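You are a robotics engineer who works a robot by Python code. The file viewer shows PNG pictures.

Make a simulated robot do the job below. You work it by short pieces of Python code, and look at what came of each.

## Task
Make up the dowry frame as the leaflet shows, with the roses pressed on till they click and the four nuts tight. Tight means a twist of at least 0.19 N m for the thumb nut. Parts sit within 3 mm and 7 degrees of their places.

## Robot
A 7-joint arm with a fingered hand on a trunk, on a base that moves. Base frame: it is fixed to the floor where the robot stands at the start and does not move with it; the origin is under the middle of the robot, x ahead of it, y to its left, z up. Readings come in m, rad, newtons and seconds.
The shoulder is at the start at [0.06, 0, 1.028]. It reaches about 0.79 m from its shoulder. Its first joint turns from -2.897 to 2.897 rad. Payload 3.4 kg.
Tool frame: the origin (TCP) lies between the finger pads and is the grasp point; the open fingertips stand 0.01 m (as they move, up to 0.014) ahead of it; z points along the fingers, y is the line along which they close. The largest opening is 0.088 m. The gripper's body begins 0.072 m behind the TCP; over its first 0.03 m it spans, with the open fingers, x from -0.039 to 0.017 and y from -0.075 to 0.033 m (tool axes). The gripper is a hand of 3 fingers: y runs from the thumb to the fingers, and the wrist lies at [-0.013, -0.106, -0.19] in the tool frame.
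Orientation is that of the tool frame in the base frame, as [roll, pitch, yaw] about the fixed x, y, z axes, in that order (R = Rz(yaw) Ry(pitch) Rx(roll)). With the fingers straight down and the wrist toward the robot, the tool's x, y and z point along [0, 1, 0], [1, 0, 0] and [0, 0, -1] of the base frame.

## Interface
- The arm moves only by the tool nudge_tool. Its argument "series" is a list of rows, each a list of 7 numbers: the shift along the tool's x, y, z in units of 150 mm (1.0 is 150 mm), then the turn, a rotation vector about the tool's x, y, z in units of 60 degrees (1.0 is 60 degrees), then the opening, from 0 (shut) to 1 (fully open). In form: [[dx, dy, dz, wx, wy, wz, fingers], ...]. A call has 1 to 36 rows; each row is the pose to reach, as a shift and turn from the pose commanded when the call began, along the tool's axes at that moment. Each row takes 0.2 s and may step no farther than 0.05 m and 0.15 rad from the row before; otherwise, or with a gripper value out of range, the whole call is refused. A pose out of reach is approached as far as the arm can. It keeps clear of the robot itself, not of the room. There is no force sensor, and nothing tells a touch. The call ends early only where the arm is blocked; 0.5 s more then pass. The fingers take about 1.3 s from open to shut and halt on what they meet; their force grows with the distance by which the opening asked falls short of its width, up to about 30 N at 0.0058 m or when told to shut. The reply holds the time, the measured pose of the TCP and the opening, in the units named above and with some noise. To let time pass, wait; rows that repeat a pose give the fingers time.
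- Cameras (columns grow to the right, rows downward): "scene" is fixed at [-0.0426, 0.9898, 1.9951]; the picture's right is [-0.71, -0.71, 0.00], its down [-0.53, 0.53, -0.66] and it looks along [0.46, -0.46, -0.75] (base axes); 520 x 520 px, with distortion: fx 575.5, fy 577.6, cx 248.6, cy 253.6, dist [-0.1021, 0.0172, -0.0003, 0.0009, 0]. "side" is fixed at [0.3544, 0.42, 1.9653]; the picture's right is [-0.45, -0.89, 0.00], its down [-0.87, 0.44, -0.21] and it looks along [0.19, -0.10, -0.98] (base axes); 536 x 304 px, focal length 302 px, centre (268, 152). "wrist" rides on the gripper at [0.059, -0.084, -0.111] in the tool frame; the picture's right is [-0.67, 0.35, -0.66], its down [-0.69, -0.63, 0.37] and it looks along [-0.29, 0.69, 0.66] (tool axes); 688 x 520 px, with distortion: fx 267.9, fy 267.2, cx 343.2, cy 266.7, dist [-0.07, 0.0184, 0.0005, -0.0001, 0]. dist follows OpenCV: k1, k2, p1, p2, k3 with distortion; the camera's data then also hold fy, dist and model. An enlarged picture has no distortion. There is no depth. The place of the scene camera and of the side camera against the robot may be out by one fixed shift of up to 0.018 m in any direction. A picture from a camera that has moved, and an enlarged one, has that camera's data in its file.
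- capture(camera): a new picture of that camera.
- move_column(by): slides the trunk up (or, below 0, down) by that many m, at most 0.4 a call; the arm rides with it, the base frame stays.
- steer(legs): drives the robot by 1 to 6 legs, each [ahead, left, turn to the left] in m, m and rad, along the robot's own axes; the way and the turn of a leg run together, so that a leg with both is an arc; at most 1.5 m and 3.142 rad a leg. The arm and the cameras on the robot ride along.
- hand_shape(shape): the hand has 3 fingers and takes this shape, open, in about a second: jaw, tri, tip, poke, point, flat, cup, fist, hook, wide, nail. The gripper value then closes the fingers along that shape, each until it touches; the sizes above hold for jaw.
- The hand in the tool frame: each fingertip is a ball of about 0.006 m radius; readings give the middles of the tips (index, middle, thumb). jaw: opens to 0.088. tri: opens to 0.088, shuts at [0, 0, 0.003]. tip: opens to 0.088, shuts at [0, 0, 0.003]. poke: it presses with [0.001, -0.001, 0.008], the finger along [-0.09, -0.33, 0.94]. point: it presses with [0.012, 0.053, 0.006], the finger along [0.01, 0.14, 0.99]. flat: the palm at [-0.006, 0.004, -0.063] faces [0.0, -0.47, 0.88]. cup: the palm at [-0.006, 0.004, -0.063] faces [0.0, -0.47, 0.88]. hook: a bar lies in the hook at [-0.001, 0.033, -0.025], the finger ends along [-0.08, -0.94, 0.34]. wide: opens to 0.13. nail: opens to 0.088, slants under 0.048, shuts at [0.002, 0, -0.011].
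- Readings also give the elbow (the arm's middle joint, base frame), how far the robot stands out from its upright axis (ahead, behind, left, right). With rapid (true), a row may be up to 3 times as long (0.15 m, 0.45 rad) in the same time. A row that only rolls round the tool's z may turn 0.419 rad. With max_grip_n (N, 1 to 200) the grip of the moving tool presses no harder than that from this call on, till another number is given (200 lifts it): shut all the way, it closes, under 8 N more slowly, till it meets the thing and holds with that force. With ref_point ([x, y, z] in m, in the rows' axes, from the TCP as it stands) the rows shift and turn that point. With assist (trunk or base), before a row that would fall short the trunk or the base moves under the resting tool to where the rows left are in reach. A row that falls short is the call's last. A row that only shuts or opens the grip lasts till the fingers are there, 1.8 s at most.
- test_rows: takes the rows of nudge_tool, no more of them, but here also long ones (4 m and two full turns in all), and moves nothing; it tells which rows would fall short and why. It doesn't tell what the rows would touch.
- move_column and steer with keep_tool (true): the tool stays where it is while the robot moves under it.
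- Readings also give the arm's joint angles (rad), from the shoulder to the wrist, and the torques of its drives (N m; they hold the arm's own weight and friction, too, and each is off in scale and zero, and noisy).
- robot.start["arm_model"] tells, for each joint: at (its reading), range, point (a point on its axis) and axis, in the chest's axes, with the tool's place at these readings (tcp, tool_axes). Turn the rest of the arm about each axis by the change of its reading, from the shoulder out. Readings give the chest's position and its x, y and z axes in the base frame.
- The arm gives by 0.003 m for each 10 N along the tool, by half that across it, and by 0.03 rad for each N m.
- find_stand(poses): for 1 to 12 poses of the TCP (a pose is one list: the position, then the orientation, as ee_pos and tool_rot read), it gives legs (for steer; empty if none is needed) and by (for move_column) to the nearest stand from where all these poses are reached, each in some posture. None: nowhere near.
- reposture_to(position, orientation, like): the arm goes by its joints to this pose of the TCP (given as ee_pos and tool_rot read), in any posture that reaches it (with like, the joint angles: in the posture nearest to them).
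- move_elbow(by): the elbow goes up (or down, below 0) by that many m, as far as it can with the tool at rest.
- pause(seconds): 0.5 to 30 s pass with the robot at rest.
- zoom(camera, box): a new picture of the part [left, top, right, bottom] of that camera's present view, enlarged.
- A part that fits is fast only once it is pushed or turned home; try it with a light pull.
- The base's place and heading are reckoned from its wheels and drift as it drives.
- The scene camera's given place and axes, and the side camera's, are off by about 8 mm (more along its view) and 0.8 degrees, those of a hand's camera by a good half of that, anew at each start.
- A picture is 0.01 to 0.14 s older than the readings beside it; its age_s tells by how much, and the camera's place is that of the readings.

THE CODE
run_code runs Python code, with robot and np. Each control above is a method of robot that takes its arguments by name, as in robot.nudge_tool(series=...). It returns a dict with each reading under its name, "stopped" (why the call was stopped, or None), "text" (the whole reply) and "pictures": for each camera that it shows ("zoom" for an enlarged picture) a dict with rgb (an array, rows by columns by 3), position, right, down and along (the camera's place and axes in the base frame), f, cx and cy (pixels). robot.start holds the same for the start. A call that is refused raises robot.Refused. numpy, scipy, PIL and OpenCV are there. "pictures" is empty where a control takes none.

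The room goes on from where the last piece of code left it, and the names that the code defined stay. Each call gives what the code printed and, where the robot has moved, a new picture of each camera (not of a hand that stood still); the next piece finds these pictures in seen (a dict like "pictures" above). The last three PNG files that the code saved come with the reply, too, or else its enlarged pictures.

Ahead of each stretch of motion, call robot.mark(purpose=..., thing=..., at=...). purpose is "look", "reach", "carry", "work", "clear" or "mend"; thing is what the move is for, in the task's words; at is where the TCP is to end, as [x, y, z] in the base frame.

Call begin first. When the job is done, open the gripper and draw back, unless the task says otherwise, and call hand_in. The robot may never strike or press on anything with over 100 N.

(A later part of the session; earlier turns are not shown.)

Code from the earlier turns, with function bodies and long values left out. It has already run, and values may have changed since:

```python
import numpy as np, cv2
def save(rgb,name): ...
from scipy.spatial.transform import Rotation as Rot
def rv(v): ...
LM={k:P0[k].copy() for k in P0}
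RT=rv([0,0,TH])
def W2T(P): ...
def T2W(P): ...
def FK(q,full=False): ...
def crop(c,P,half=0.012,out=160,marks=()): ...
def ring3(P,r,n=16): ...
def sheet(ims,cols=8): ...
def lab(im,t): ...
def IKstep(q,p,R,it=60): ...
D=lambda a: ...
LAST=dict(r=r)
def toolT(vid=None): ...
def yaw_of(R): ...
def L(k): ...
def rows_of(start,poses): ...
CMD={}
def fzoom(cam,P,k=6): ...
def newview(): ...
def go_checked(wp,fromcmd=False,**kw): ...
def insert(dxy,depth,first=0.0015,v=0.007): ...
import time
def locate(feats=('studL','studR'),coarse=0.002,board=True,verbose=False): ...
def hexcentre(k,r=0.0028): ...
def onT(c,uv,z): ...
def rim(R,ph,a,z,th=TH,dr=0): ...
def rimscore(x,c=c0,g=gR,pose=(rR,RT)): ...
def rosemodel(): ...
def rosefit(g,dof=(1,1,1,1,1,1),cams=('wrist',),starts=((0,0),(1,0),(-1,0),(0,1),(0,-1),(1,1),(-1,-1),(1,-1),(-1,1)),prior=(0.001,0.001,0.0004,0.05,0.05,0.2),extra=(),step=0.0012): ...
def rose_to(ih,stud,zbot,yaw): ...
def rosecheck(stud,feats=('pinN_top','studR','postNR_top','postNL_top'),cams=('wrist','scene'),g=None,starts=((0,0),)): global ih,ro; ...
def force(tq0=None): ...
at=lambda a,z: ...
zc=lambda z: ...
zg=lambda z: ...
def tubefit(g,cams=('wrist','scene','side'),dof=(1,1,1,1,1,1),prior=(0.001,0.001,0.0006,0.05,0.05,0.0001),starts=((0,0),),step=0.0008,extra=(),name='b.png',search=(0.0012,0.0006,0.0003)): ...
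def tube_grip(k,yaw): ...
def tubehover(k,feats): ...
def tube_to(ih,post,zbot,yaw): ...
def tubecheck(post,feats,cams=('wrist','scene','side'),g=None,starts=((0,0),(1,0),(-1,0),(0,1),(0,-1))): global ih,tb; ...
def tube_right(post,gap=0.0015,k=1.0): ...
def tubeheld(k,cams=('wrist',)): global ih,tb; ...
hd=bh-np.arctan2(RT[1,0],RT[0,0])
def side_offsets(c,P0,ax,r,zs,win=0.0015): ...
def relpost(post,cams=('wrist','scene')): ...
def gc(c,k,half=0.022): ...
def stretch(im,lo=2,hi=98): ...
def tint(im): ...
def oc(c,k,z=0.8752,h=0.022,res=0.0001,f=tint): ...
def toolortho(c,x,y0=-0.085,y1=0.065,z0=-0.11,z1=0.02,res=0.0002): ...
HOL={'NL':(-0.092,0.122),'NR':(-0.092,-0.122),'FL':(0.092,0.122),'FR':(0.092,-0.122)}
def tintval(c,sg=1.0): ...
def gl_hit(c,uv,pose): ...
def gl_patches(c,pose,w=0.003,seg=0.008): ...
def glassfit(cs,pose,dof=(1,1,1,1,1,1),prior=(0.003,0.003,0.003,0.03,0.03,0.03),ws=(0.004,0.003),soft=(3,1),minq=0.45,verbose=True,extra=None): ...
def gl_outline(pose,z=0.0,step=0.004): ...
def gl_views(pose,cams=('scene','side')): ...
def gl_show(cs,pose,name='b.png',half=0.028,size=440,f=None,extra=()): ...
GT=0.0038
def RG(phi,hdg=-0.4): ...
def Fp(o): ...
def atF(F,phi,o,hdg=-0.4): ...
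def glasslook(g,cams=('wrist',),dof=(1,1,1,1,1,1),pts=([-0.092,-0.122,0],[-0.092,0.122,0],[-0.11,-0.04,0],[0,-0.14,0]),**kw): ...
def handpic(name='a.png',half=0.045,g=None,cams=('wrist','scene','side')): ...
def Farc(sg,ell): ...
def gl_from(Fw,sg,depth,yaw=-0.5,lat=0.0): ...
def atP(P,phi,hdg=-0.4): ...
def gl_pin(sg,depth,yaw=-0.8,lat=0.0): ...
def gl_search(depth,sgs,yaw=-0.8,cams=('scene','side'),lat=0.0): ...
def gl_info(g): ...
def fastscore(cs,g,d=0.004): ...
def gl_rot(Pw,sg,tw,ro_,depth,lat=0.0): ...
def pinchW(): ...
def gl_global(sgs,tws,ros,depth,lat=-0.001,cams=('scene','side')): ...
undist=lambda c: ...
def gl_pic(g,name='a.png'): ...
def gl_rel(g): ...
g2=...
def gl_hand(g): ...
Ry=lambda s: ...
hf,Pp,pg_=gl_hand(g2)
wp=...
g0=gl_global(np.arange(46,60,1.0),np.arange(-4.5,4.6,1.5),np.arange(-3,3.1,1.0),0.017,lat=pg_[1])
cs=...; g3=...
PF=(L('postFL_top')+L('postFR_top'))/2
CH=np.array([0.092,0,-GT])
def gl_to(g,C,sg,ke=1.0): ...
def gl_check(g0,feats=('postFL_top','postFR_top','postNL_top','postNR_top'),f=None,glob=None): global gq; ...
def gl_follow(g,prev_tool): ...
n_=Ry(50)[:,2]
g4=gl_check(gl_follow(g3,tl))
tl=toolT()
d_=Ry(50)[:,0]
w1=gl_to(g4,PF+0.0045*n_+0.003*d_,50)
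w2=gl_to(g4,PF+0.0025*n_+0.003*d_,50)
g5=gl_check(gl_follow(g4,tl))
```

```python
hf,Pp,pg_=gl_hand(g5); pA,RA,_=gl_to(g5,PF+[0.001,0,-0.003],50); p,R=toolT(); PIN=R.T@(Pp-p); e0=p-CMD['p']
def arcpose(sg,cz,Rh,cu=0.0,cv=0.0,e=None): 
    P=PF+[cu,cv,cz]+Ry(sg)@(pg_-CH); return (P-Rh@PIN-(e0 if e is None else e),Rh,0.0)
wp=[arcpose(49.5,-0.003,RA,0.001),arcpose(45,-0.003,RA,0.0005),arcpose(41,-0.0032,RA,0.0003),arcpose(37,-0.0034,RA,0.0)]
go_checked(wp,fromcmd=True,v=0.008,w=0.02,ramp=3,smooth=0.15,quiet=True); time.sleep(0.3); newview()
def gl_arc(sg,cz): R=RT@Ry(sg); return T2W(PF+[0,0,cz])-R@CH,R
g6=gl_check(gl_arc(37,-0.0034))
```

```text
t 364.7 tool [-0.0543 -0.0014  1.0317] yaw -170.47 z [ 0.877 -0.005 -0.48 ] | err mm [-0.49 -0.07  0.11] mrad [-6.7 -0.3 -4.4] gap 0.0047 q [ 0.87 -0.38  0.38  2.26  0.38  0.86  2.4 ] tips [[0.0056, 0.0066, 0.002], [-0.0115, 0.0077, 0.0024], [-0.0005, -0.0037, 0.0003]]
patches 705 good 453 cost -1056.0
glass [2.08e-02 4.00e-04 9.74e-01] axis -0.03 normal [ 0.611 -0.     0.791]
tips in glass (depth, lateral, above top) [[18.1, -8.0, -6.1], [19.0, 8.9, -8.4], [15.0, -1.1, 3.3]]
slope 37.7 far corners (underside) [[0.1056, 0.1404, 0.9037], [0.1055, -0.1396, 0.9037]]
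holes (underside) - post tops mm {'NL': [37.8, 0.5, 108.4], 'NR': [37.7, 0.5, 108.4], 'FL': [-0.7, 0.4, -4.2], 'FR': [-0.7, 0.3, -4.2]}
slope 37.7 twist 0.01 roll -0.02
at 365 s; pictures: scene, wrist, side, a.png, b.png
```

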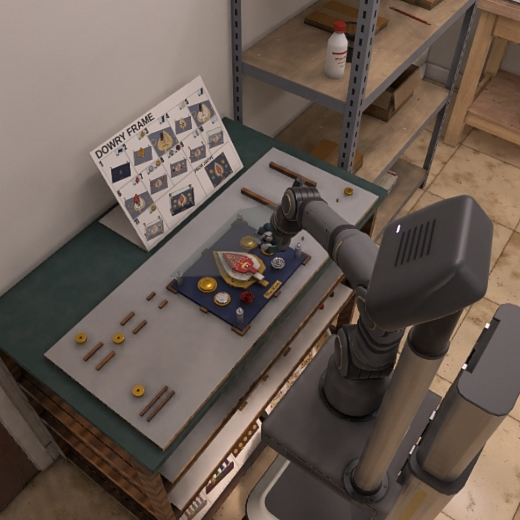

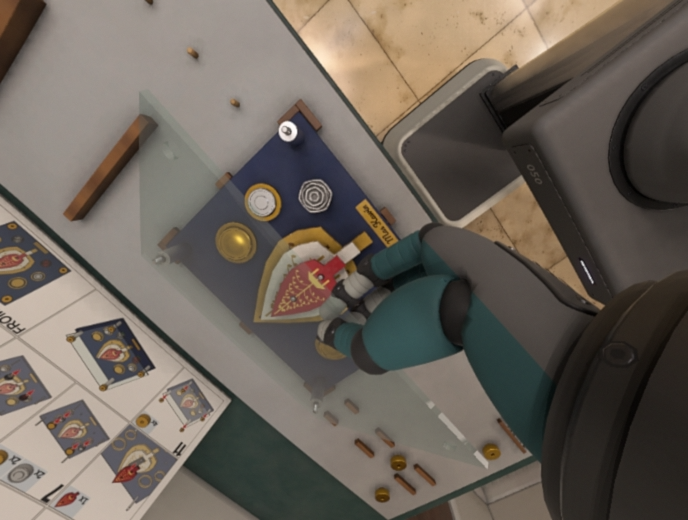

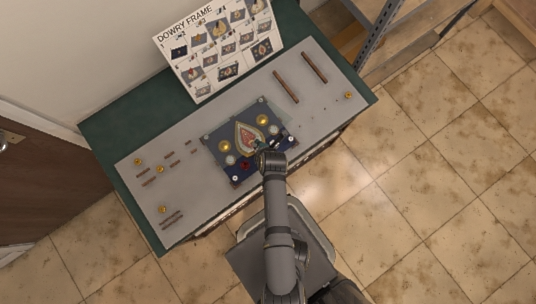

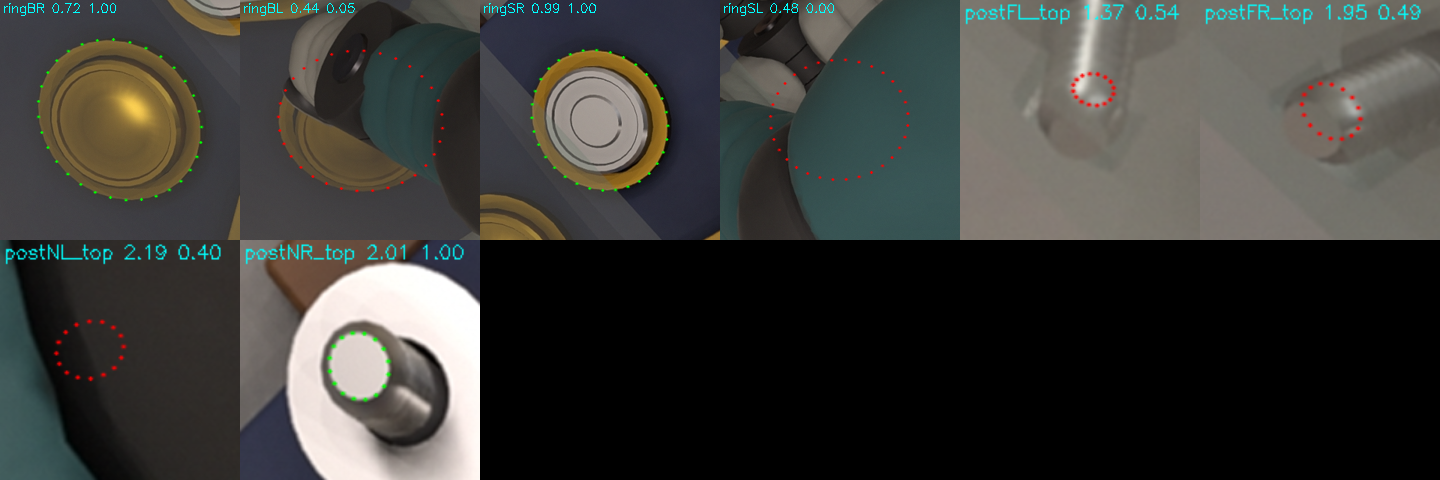

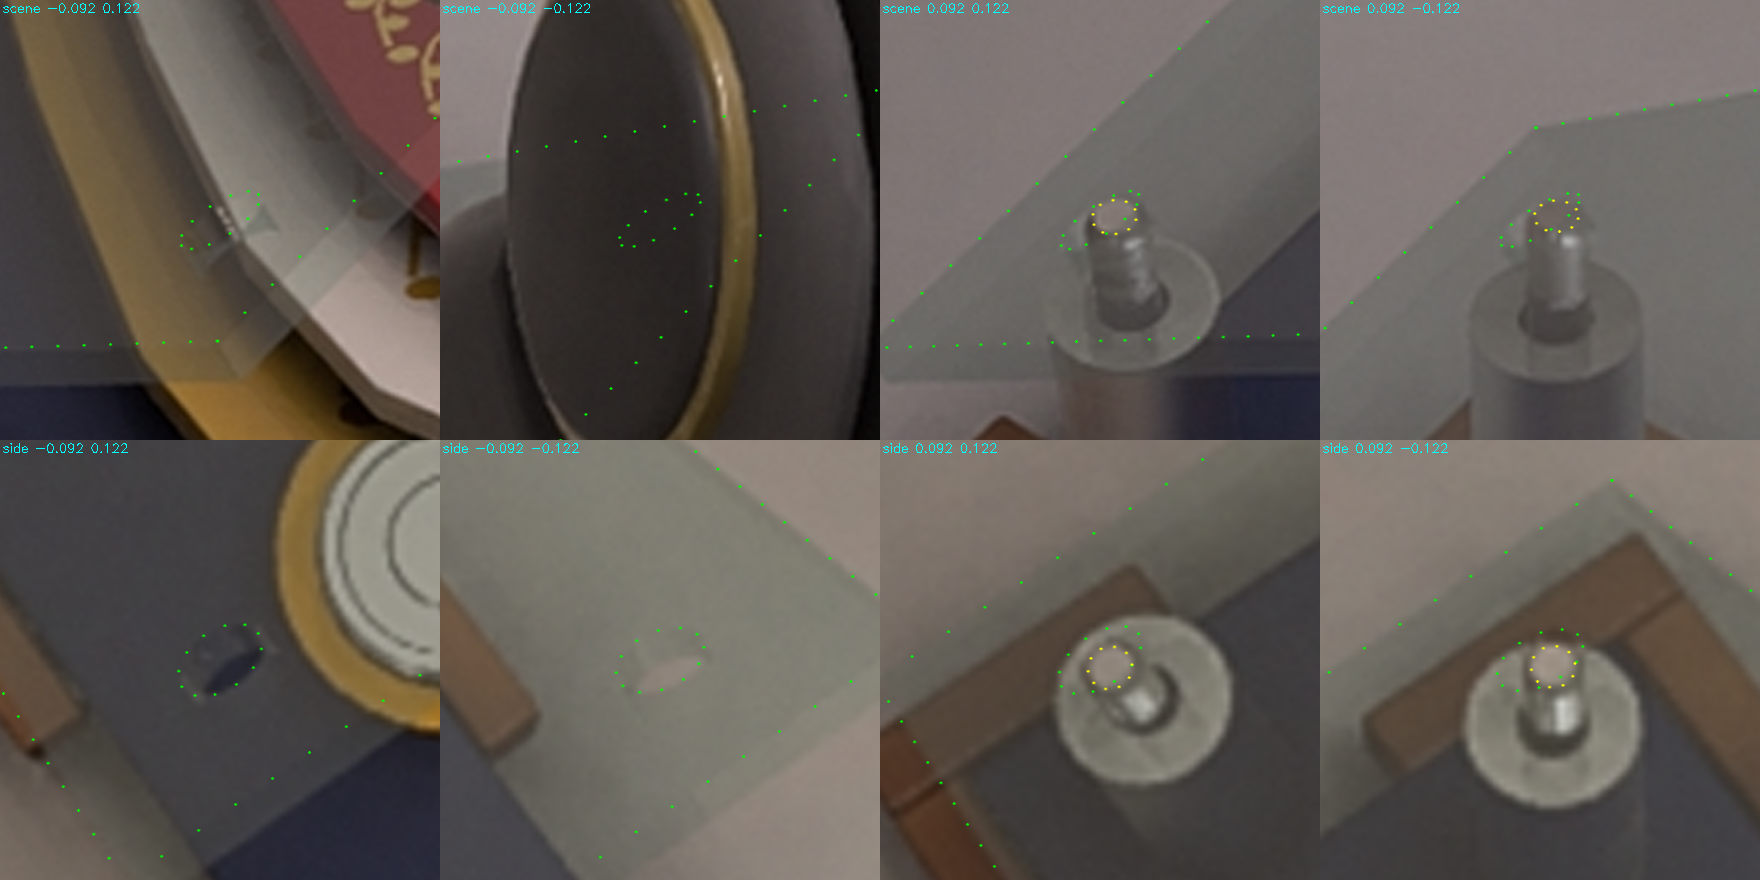

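```python
def rebase(g):
    global Pp,pg_,PIN,e0
    hf,Pp,pg_=gl_hand(g); p,R=toolT(); PIN=R.T@(Pp-p); e0=p-CMD['p']; print('pinch in pane',pg_*1000,'err',e0*1000)
rebase(g6)
from scipy.spatial.transform import Slerp
Rb=Slerp([0,1],Rot.from_matrix([CMD['R'],RG(33,0)]))
def cu(sg): return -0.0019*np.sin(np.radians(sg))
wp=[arcpose(sg,cz,Rb(s).as_matrix(),cu(sg)+0.0003) for sg,cz,s in[(33,-0.0045,0.25),(28,-0.0048,0.5),(23,-0.0054,0.75),(18,-0.0066,1.0)]]
t=robot.test_rows(series=rows_of((CMD['p'],CMD['R'],0.0),wp+[arcpose(10,-0.010,RG(35,0)),arcpose(5,-0.012,RG(36,0)),arcpose(0,-0.013,RG(37,0))])); print(t['text'])
go_checked(wp,fromcmd=True,v=0.011,w=0.03,ramp=3,smooth=0.15,quiet=True,max_grip_n=12); time.sleep(0.3); newview()
g7=gl_check(gl_arc(18,-0.0066))
```

```text
pinch in pane [-93.23460933  -0.30801001  -1.95166721] err [-0.49058202 -0.07001755  0.112408  ]
every row is in reach
fingertips at the last pose, as now bent (base frame): [[0.533, 0.343, 0.901], [0.53, 0.359, 0.901], [0.538, 0.349, 0.91]]
t 366.9 tool [-0.0839 -0.0026  0.9738] yaw -179.64 z [ 0.841  0.    -0.541] | err mm [-0.44 -0.64  0.45] mrad [-2.9 -4.4  1.9] gap 0.0066 q [ 0.86 -0.35  0.34  2.4   0.41  0.79  2.36] tips [[0.0052, 0.0072, 0.0022], [-0.0094, 0.0084, 0.0033], [-0.0005, -0.0033, 0.0006]]
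patches 553 good 380 cost -1027.1
glass [5.200e-03 5.000e-04 9.422e-01] axis -0.04 normal [ 0.322 -0.001  0.947]
tips in glass (depth, lateral, above top) [[15.8, -8.3, -6.3], [16.6, 6.3, -7.8], [16.8, -2.6, 4.3]]
slope 18.8 far corners (underside) [[0.1083, 0.1404, 0.9032], [0.108, -0.1396, 0.903]]
holes (underside) - post tops mm {'NL': [9.0, 0.6, 49.4], 'NR': [8.8, 0.5, 49.3], 'FL': [-0.9, 0.4, -9.9], 'FR': [-1.0, 0.4, -10.1]}
slope 18.8 twist 0.05 roll -0.04
at 367 s; pictures: scene, wrist, side, a.png, b.png
```

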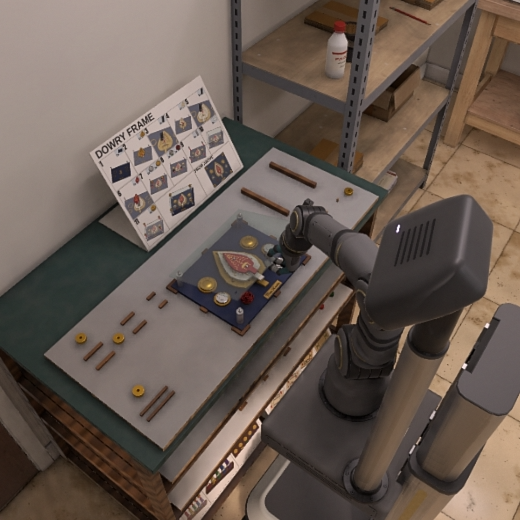

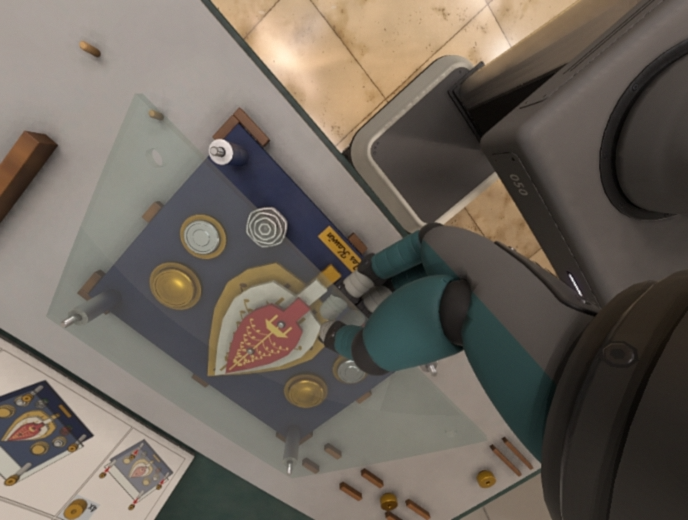

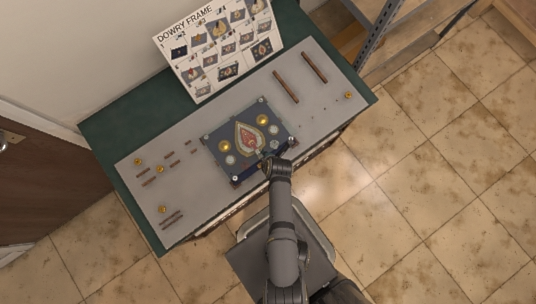

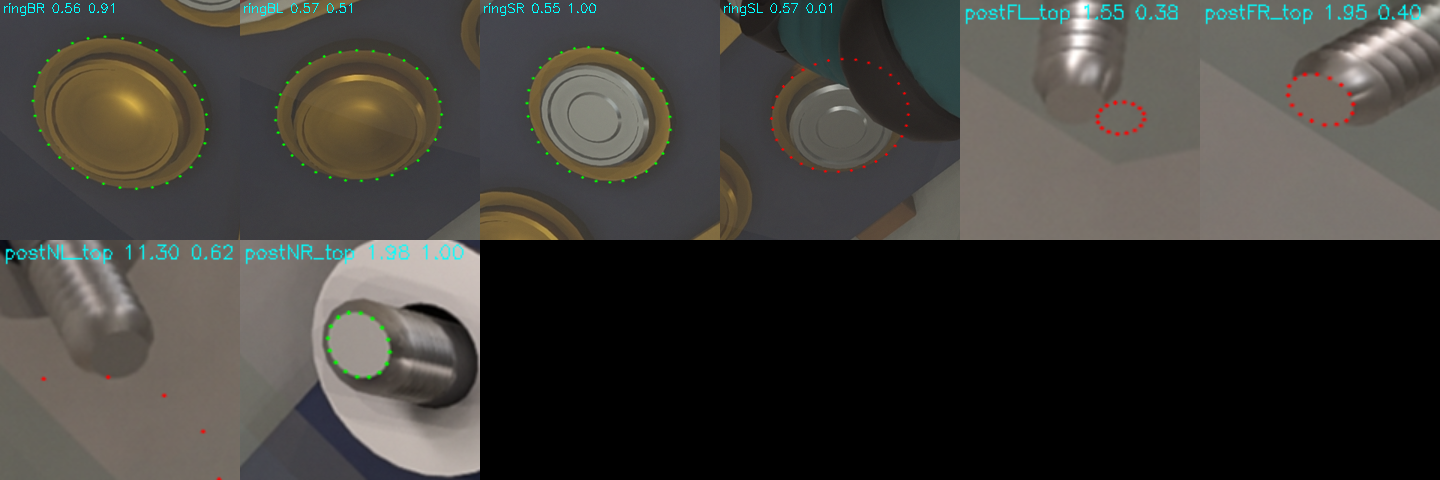

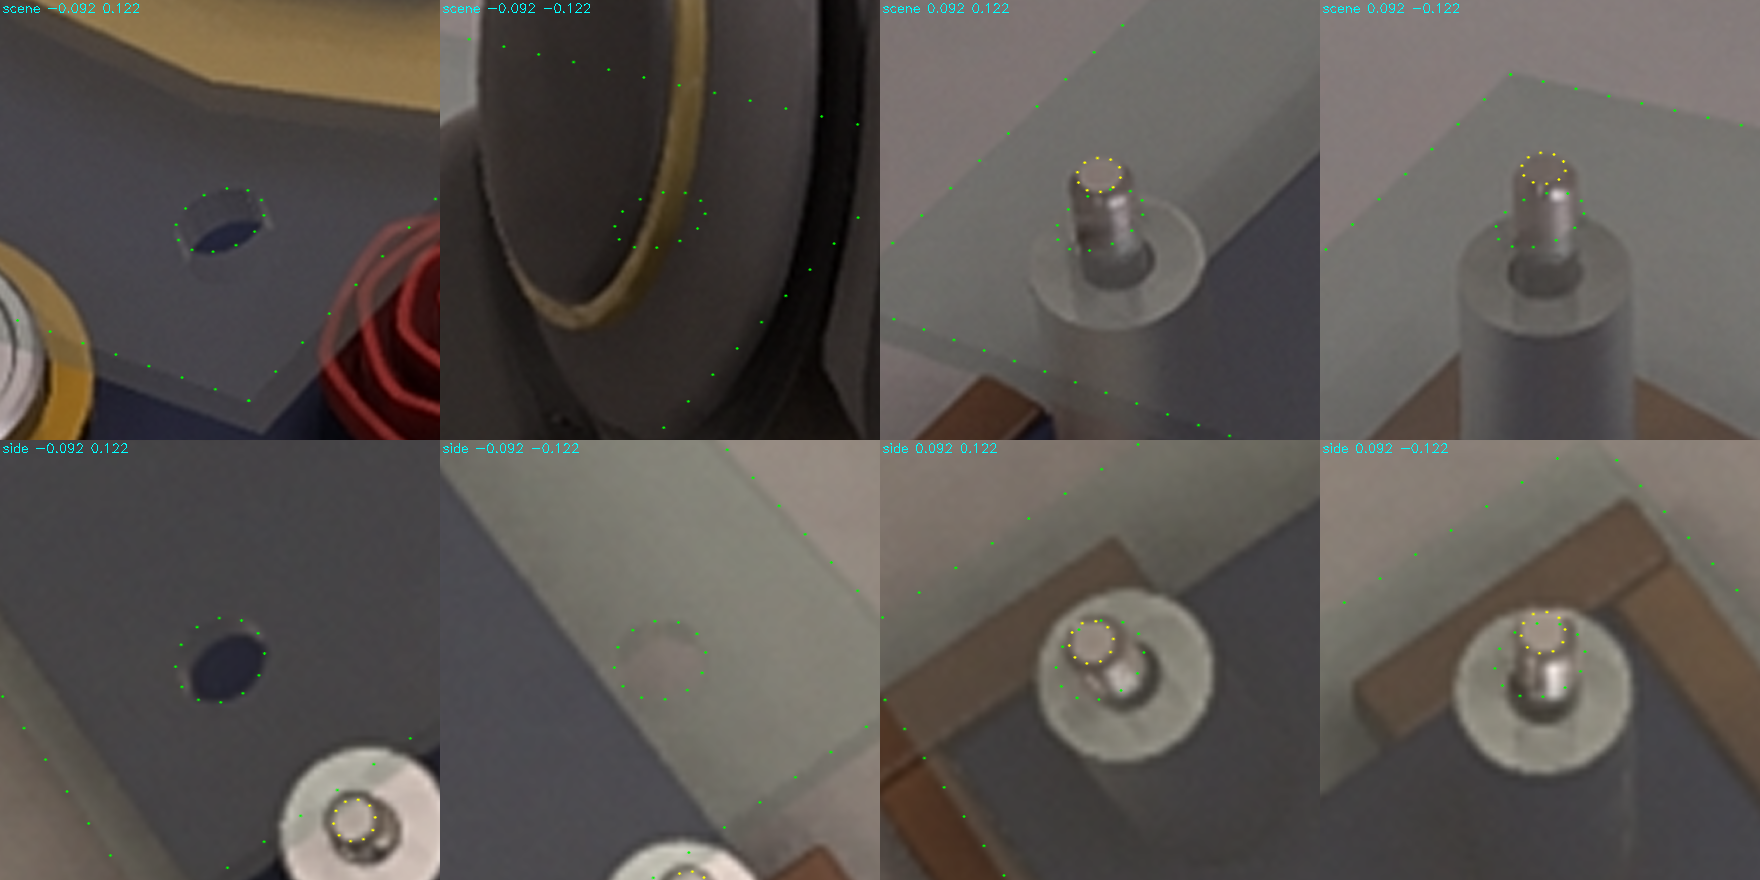

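```python
rebase(g7)
cz=lambda sg:-0.0127+0.008*np.tan(np.radians(sg))
wp=[arcpose(sg,cz(sg),RG(ph,0),cu(sg),-0.0001) for sg,ph in[(14,34),(9.5,35),(5.0,36)]]
go_checked(wp,fromcmd=True,v=0.009,w=0.03,ramp=3,smooth=0.15,quiet=True); time.sleep(0.3); newview()
g8=gl_check(gl_arc(5,cz(5)),feats=('postNR_top','postNL_top'))
```

```text
pinch in pane [-93.49637503  -1.82129243  -1.35637237] err [-0.44086698 -0.64064913  0.44980181]
t 369.1 tool [-0.0928 -0.0031  0.9275] yaw -179.44 z [ 0.811 -0.006 -0.584] | err mm [-0.54 -0.55 -0.45] mrad [-7.9 -4.1 -1.2] gap 0.007 q [ 0.87 -0.25  0.38  2.47  0.37  0.66  2.37] tips [[0.0043, 0.0095, 0.0016], [-0.0094, 0.0084, 0.0033], [0.0002, -0.0041, 0.0012]]
patches 488 good 319 cost -873.6
glass [-4.00e-04 -4.00e-04  9.18e-01] axis 0.01 normal [ 0.08  -0.001  0.997]
tips in glass (depth, lateral, above top) [[13.6, -7.0, -6.9], [15.6, 6.7, -7.0], [20.3, -2.8, 4.9]]
slope 4.6 far corners (underside) [[0.1089, 0.1396, 0.9056], [0.1089, -0.1404, 0.9052]]
holes (underside) - post tops mm {'NL': [-0.4, -0.4, 2.9], 'NR': [-0.4, -0.4, 2.5], 'FL': [-1.1, -0.4, -11.9], 'FR': [-1.0, -0.5, -12.3]}
slope 4.6 twist 0.08 roll 0.01
at 369 s; pictures: scene, wrist, side, a.png, b.png
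```

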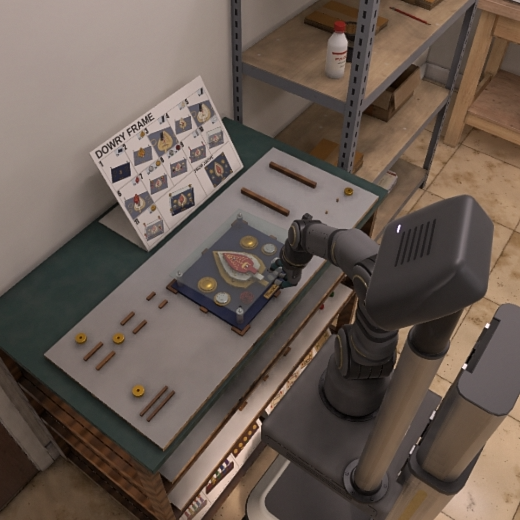

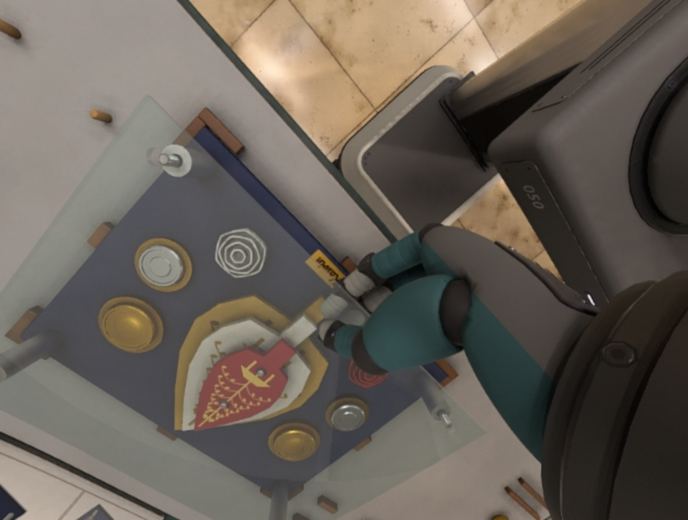

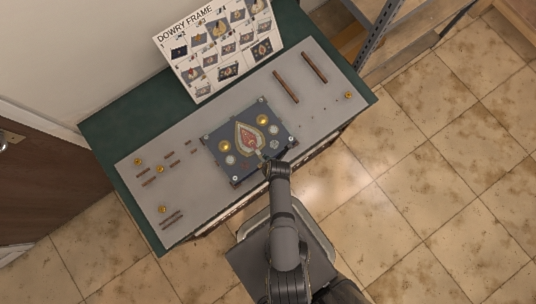

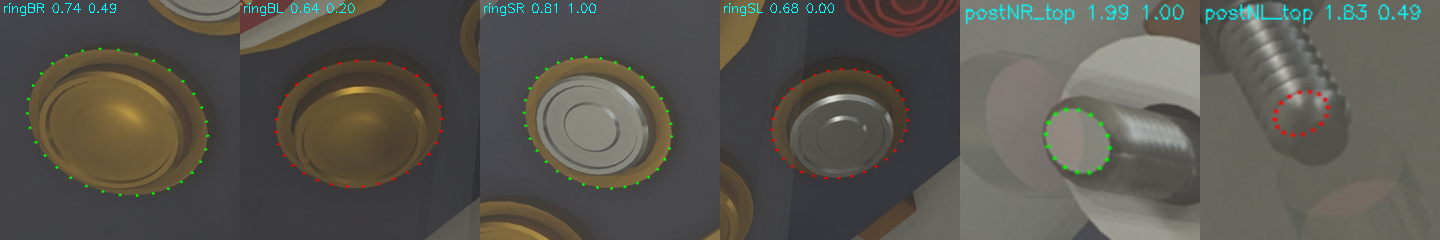

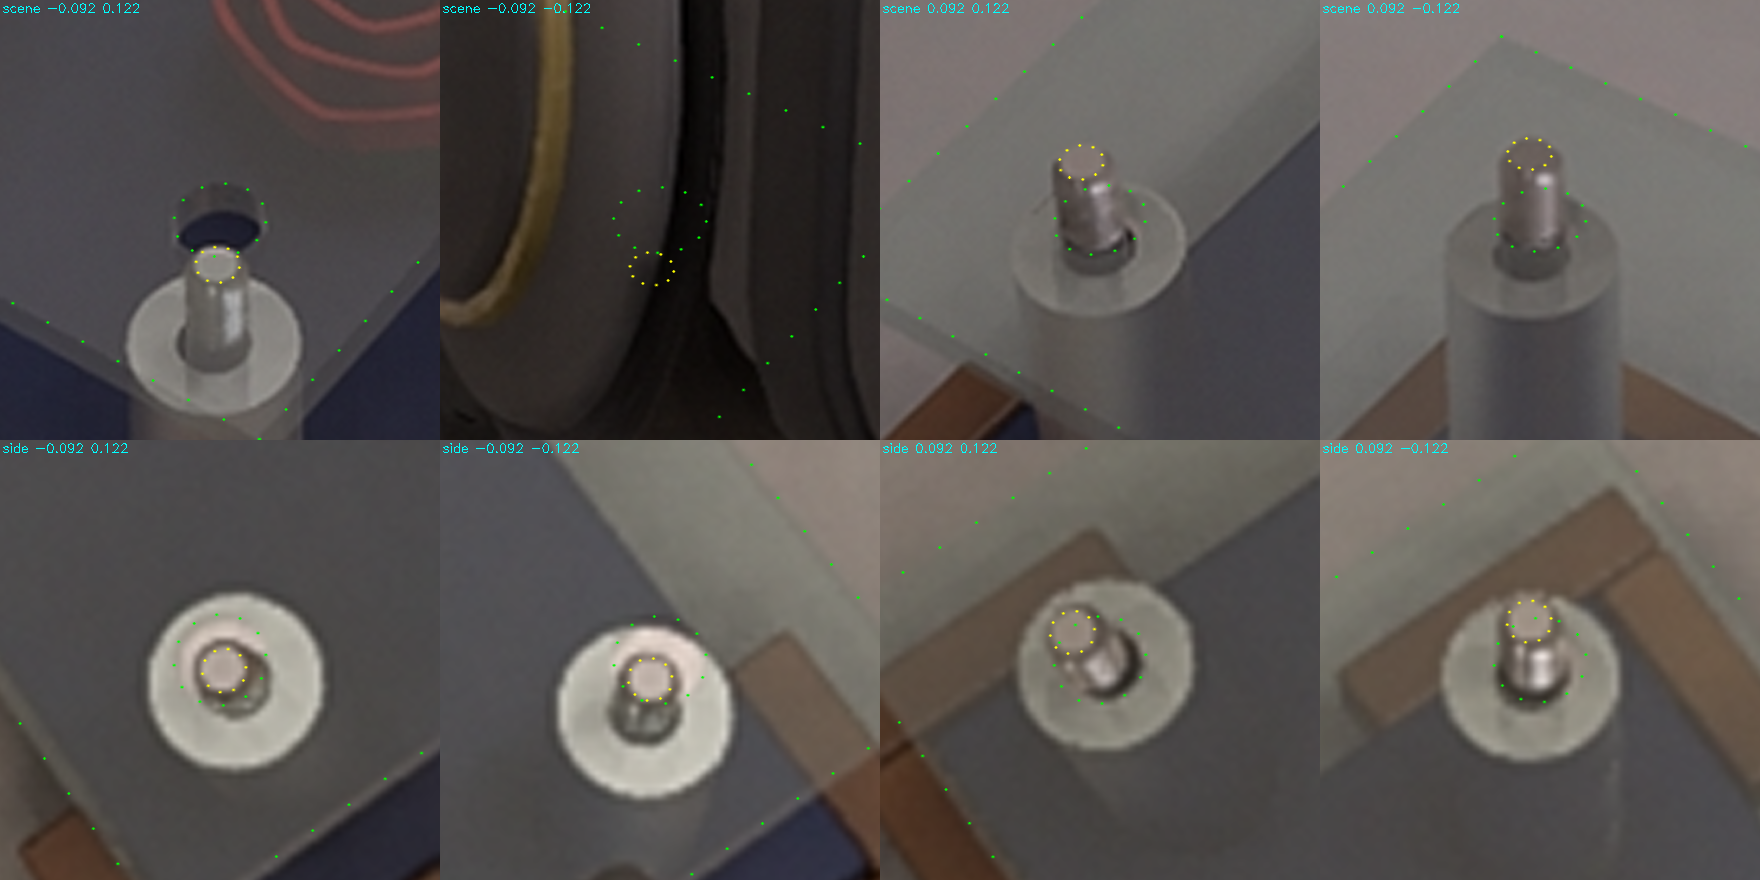

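```python
insert([0.0001,0.0002],0.0152,first=0.003,v=0.005)
g9=gl_check(gl_arc(0,-0.0127),feats=('postNR_top','postNL_top'))
```

```text
t 370.7 tool [-0.0935 -0.0026  0.9132] yaw -179.83 z [ 0.809 -0.003 -0.587] | err mm [-1.34 -0.27  0.45] mrad [-3.4 -0.5 -1.7] gap 0.0064 q [ 0.87 -0.21  0.38  2.49  0.38  0.61  2.37] tips [[0.0051, 0.0093, 0.0021], [-0.0097, 0.0079, 0.003], [0.0002, -0.0041, 0.0012]]
patches 430 good 261 cost -746.5
glass [-7.000e-04 -0.000e+00  9.106e-01] axis -0.18 normal [ 0.009 -0.001  1.   ]
tips in glass (depth, lateral, above top) [[13.4, -8.0, -7.0], [15.0, 6.8, -6.5], [20.5, -3.0, 4.4]]
slope 0.5 far corners (underside) [[0.1097, 0.1396, 0.906], [0.1089, -0.1404, 0.9057]]
holes (underside) - post tops mm {'NL': [-0.3, 0.3, -11.1], 'NR': [-1.1, 0.2, -11.4], 'FL': [-0.4, -0.3, -12.8], 'FR': [-1.0, -0.4, -13.1]}
slope 0.5 twist 0.08 roll -0.18
at 371 s; pictures: scene, wrist, side, a.png, b.png
```

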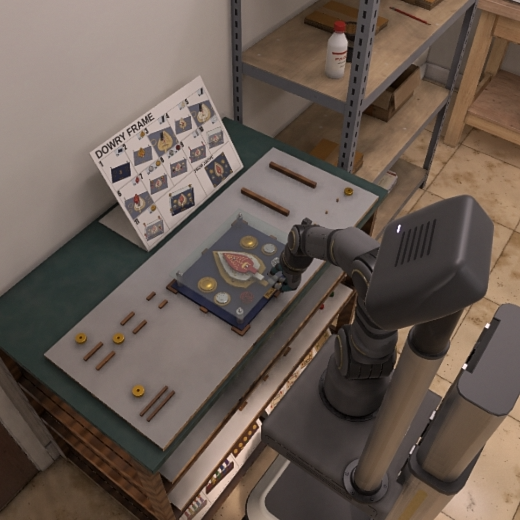

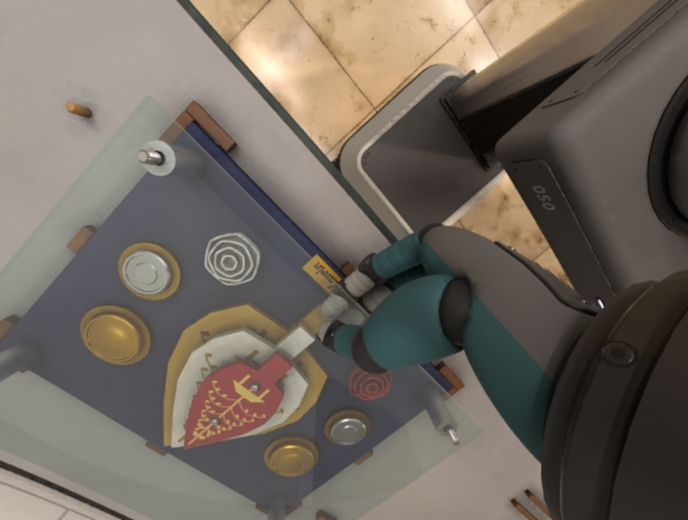

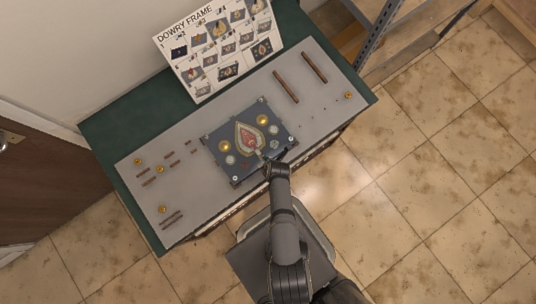

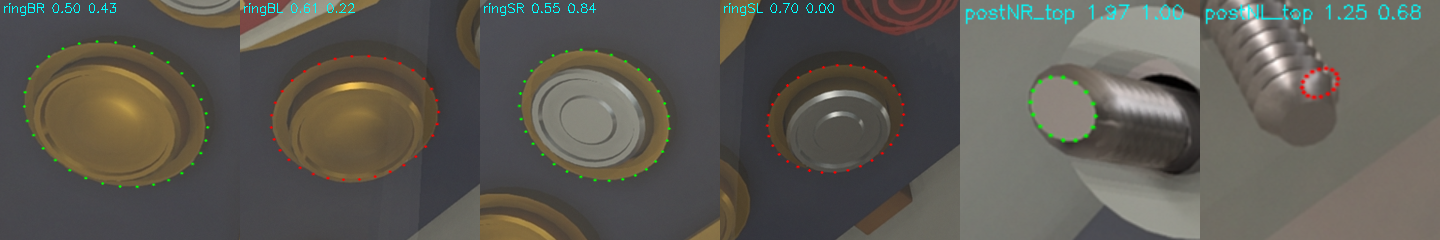

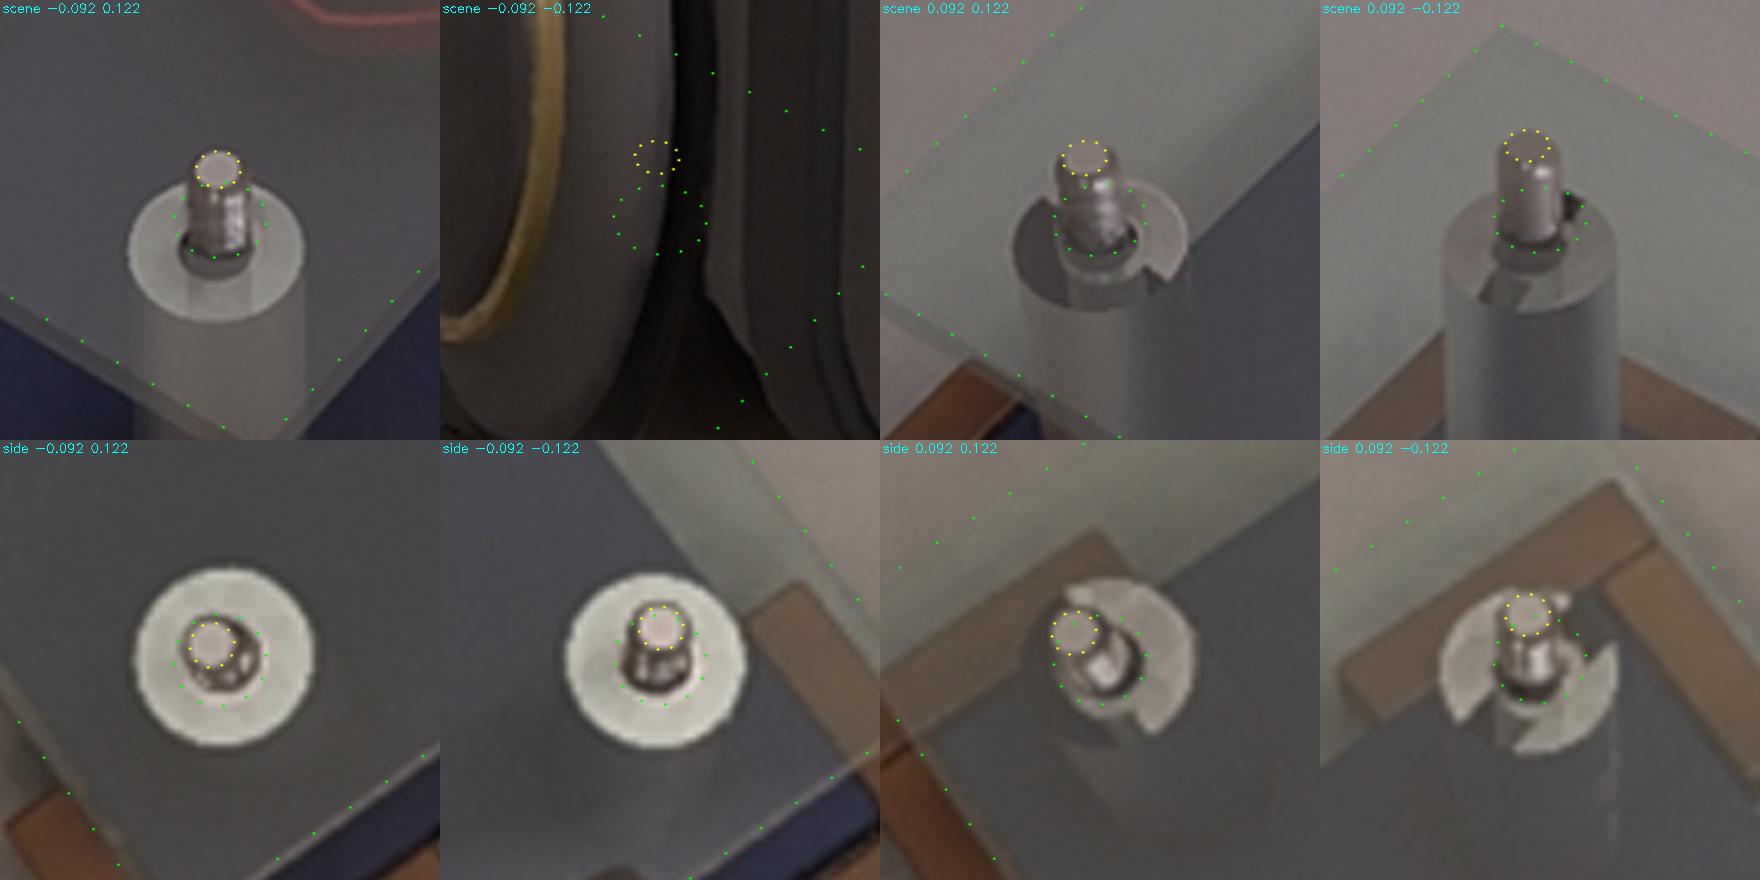

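```python
q0=np.array(LAST['r']['joint angles']); cp=W2T(np.array(LAST['r']['chest position'])); BASE=(cp[0],cp[1],hd); print(cp,LAST['r']['trunk travel left (down, up)'])
def simq(q,p,R,n=8):
    Rb=rv([0,0,BASE[2]]); ob=np.array([BASE[0],BASE[1],cp[2]]); p1=Rb.T@(np.array(p)-ob);R1=Rb.T@R; p0,R0=FK(q); w=Rot.from_matrix(R1@R0.T).as_rotvec(); em=0
    for s in np.linspace(0,1,n)[1:]: q,e=IKstep(q,p0+s*(p1-p0),rv(s*w)@R0); em=max(em,e)
    return q,em
for k in('NR','NL','FL','FR'):
    P=np.r_[L('post'+k+'_top')[:2],0.925]; q,_=simq(q0,P+[0,0,0.03],D(-150),12); q,_=simq(q,P,D(-90),12); qm=q.copy(); out={}
    for ys in(range(-90,-230,-20),range(-70,200,20)):
        q=qm.copy()
        for y in ys: q,e=simq(q,P,D(y),4); out[y]=(q.round(1).tolist(),round(e*1000,1))
    print(k); [print('  ',y,out[y]) for y in sorted(out)]
ims=[]
for k in('nut1','nut2','nut3','nut4'):
    for cam in('scene','side'): ims.append(lab(crop(fzoom(cam,LM[k]),LM[k],0.025,400),k+cam))
save(sheet(ims,4),'a.png')
```

```text
[-0.45514013  0.12133047  1.02926725] [-0.501, 0.089]
NR
   -210 ([0.5, 0.7, -0.1, 1.3, 0.0, 1.8, 3.0], np.float64(0.3))
   -190 ([0.8, 0.7, 0.4, 1.4, -0.4, 1.8, 2.9], np.float64(0.0))
   -170 ([0.8, 0.6, 0.4, 1.5, -0.5, 1.7, 2.7], np.float64(0.0))
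   -150 ([0.8, 0.5, 0.5, 1.7, -0.7, 1.5, 2.5], np.float64(0.0))
   -130 ([0.8, 0.4, 0.5, 1.8, -0.8, 1.3, 2.3], np.float64(0.0))
   -110 ([0.9, 0.2, 0.5, 2.0, -0.9, 1.1, 2.0], np.float64(0.0))
   -90 ([0.9, 0.1, 0.5, 2.2, -0.9, 0.8, 1.8], np.float64(0.0))
   -70 ([1.0, 0.0, 0.5, 2.3, -0.9, 0.5, 1.4], np.float64(0.0))
   -50 ([1.0, -0.0, 0.4, 2.3, -0.5, 0.3, 0.7], np.float64(0.0))
   -30 ([0.9, -0.0, 0.1, 2.3, 0.6, 0.3, -0.8], np.float64(0.0))
   -10 ([0.9, 0.0, 0.0, 2.2, 0.9, 0.5, -1.4], np.float64(0.0))
   10 ([1.0, 0.2, 0.0, 2.1, 0.9, 0.8, -1.7], np.float64(0.0))
   30 ([1.0, 0.3, 0.0, 1.9, 0.8, 1.0, -1.9], np.float64(0.0))
   50 ([1.0, 0.4, 0.1, 1.7, 0.6, 1.2, -2.1], np.float64(0.0))
   70 ([1.0, 0.5, 0.1, 1.6, 0.5, 1.4, -2.3], np.float64(0.0))
   90 ([0.9, 0.6, 0.1, 1.4, 0.3, 1.6, -2.4], np.float64(0.0))
   110 ([0.9, 0.7, 0.2, 1.3, 0.2, 1.7, -2.7], np.float64(0.0))
   130 ([0.8, 0.7, 0.2, 1.3, 0.0, 1.8, -2.9], np.float64(0.0))
   150 ([1.0, 0.8, 0.6, 1.3, -0.3, 1.8, -3.0], np.float64(0.1))
   170 ([1.2, 1.0, 1.2, 1.4, -0.9, 2.0, -3.0], np.float64(1.7))
   190 ([1.3, 1.1, 1.4, 1.5, -1.1, 2.0, -3.0], np.float64(67.0))
NL
   -210 ([-0.9, 0.8, -1.3, 1.8, 0.7, 1.8, 3.0], np.float64(0.0))
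   -190 ([-0.7, 0.5, -0.8, 1.8, 0.4, 1.7, 3.0], np.float64(1.1))
   -170 ([-0.3, 0.4, -0.2, 1.8, -0.0, 1.6, 3.0], np.float64(2.3))
   -150 ([0.3, 0.4, 0.6, 1.8, -0.4, 1.6, 3.0], np.float64(0.6))
   -130 ([0.4, 0.4, 0.8, 1.9, -0.5, 1.6, 2.8], np.float64(0.0))
   -110 ([0.5, 0.2, 0.8, 2.1, -0.6, 1.4, 2.6], np.float64(0.0))
   -90 ([0.5, 0.1, 0.9, 2.2, -0.7, 1.2, 2.3], np.float64(0.0))
   -70 ([0.5, -0.1, 0.9, 2.4, -0.7, 1.0, 2.0], np.float64(0.0))
   -50 ([0.5, -0.3, 0.7, 2.5, -0.6, 0.7, 1.6], np.float64(0.0))
   -30 ([0.3, -0.4, 0.5, 2.6, -0.6, 0.4, 1.2], np.float64(16.4))
   -10 ([-0.0, -0.4, 0.0, 2.6, -0.4, 0.3, 0.6], np.float64(45.0))
   10 ([-0.5, -0.4, -0.6, 2.6, -0.2, 0.3, -0.1], np.float64(30.4))
   30 ([-0.9, -0.6, -1.1, 2.5, -0.2, 0.4, -0.6], np.float64(0.0))
   50 ([-1.2, -0.7, -1.3, 2.4, -0.3, 0.6, -0.9], np.float64(0.0))
   70 ([-1.4, -0.9, -1.4, 2.3, -0.3, 0.8, -1.1], np.float64(0.0))
   90 ([-1.6, -1.0, -1.5, 2.1, -0.4, 1.1, -1.3], np.float64(0.0))
   110 ([-1.7, -1.0, -1.6, 2.0, -0.4, 1.3, -1.6], np.float64(0.0))
   130 ([-1.9, -1.1, -1.6, 1.9, -0.5, 1.5, -1.8], np.float64(0.0))
   150 ([-2.0, -1.1, -1.6, 1.8, -0.6, 1.7, -2.0], np.float64(0.0))
   170 ([-2.1, -1.2, -1.6, 1.8, -0.7, 1.9, -2.2], np.float64(0.0))
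   190 ([-2.2, -1.2, -1.6, 1.8, -0.8, 2.0, -2.4], np.float64(0.0))
FL
   -210 ([0.0, 1.4, -0.8, 0.1, 1.0, 2.0, 3.0], np.float64(198.2))
   -190 ([-0.1, 1.3, -0.4, 0.2, 0.4, 2.0, 3.0], np.float64(111.2))
   -170 ([-0.1, 1.3, 0.0, 0.2, -0.1, 2.0, 3.0], np.float64(73.5))
   -150 ([-0.1, 1.3, -0.0, 0.2, -0.3, 2.0, 2.6], np.float64(46.2))
   -130 ([-0.0, 1.0, 0.3, 0.7, -0.7, 1.9, 2.5], np.float64(0.0))
   -110 ([-0.0, 0.9, 0.4, 1.1, -0.8, 1.7, 2.3], np.float64(0.0))
   -90 ([0.0, 0.7, 0.4, 1.3, -0.9, 1.5, 2.1], np.float64(0.0))
   -70 ([0.1, 0.6, 0.5, 1.6, -1.0, 1.2, 1.9], np.float64(0.0))
   -50 ([0.2, 0.5, 0.5, 1.7, -1.0, 0.9, 1.7], np.float64(0.0))
   -30 ([0.4, 0.4, 0.6, 1.9, -1.0, 0.7, 1.4], np.float64(0.0))
   -10 ([0.6, 0.4, 0.7, 1.9, -0.9, 0.4, 0.9], np.float64(0.0))
   10 ([0.9, 0.5, 1.0, 1.9, -0.7, 0.4, 0.3], np.float64(0.0))
   30 ([1.1, 0.8, 1.2, 1.8, -0.7, 0.6, -0.2], np.float64(0.0))
   50 ([1.1, 1.0, 1.4, 1.6, -0.7, 0.8, -0.6], np.float64(0.0))
   70 ([1.0, 1.2, 1.4, 1.4, -0.6, 1.1, -1.0], np.float64(0.0))
   90 ([0.8, 1.3, 1.4, 1.1, -0.6, 1.4, -1.3], np.float64(0.0))
   110 ([0.6, 1.3, 1.4, 0.8, -0.7, 1.7, -1.7], np.float64(0.0))
   130 ([0.3, 1.4, 1.2, 0.3, -0.6, 2.0, -2.1], np.float64(24.6))
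   150 ([0.2, 1.3, 1.1, 0.3, -0.7, 2.0, -2.4], np.float64(86.4))
   170 ([0.1, 1.3, 1.0, 0.3, -0.8, 2.0, -2.8], np.float64(112.6))
   190 ([0.1, 1.3, 0.9, 0.3, -0.9, 2.0, -3.0], np.float64(139.9))
FR
   -210 ([0.5, 1.2, 0.3, 0.4, -0.2, 1.9, 3.0], np.float64(117.7))
   -190 ([0.5, 1.2, 0.4, 0.4, -0.5, 1.9, 3.0], np.float64(81.4))
   -170 ([0.4, 1.2, 0.4, 0.4, -0.7, 1.9, 2.6], np.float64(58.6))
   -150 ([0.4, 1.2, 0.4, 0.4, -0.8, 1.9, 2.3], np.float64(25.5))
   -130 ([0.3, 1.2, 0.3, 0.4, -0.9, 1.8, 2.0], np.float64(0.0))
   -110 ([0.5, 0.9, 0.4, 1.0, -0.9, 1.5, 1.9], np.float64(0.0))
   -90 ([0.6, 0.7, 0.4, 1.3, -1.0, 1.2, 1.7], np.float64(0.0))
   -70 ([0.7, 0.6, 0.5, 1.5, -1.0, 0.9, 1.5], np.float64(0.0))
   -50 ([0.8, 0.6, 0.6, 1.6, -1.0, 0.7, 1.2], np.float64(0.0))
   -30 ([1.1, 0.6, 0.8, 1.6, -0.9, 0.5, 0.7], np.float64(0.0))
   -10 ([1.3, 0.8, 1.0, 1.6, -0.8, 0.6, 0.1], np.float64(0.0))
   10 ([1.4, 1.0, 1.2, 1.4, -0.7, 0.8, -0.4], np.float64(0.0))
   30 ([1.3, 1.2, 1.4, 1.2, -0.7, 1.0, -0.8], np.float64(0.0))
   50 ([1.1, 1.3, 1.4, 0.9, -0.7, 1.4, -1.2], np.float64(0.0))
   70 ([0.9, 1.4, 1.4, 0.4, -0.7, 1.7, -1.6], np.float64(8.5))
   90 ([0.8, 1.4, 1.4, 0.4, -0.7, 1.9, -1.8], np.float64(37.3))
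   110 ([0.8, 1.4, 1.3, 0.4, -0.7, 1.9, -2.1], np.float64(56.2))
   130 ([0.7, 1.3, 1.2, 0.4, -0.7, 1.9, -2.4], np.float64(81.1))
   150 ([0.6, 1.3, 1.0, 0.4, -0.8, 2.0, -2.8], np.float64(94.9))
   170 ([0.6, 1.3, 0.9, 0.4, -0.9, 2.0, -2.9], np.float64(127.0))
   190 ([0.5, 1.3, 1.0, 0.4, -1.1, 2.0, -3.0], np.float64(213.3))
at 371 s; pictures: a.png
```

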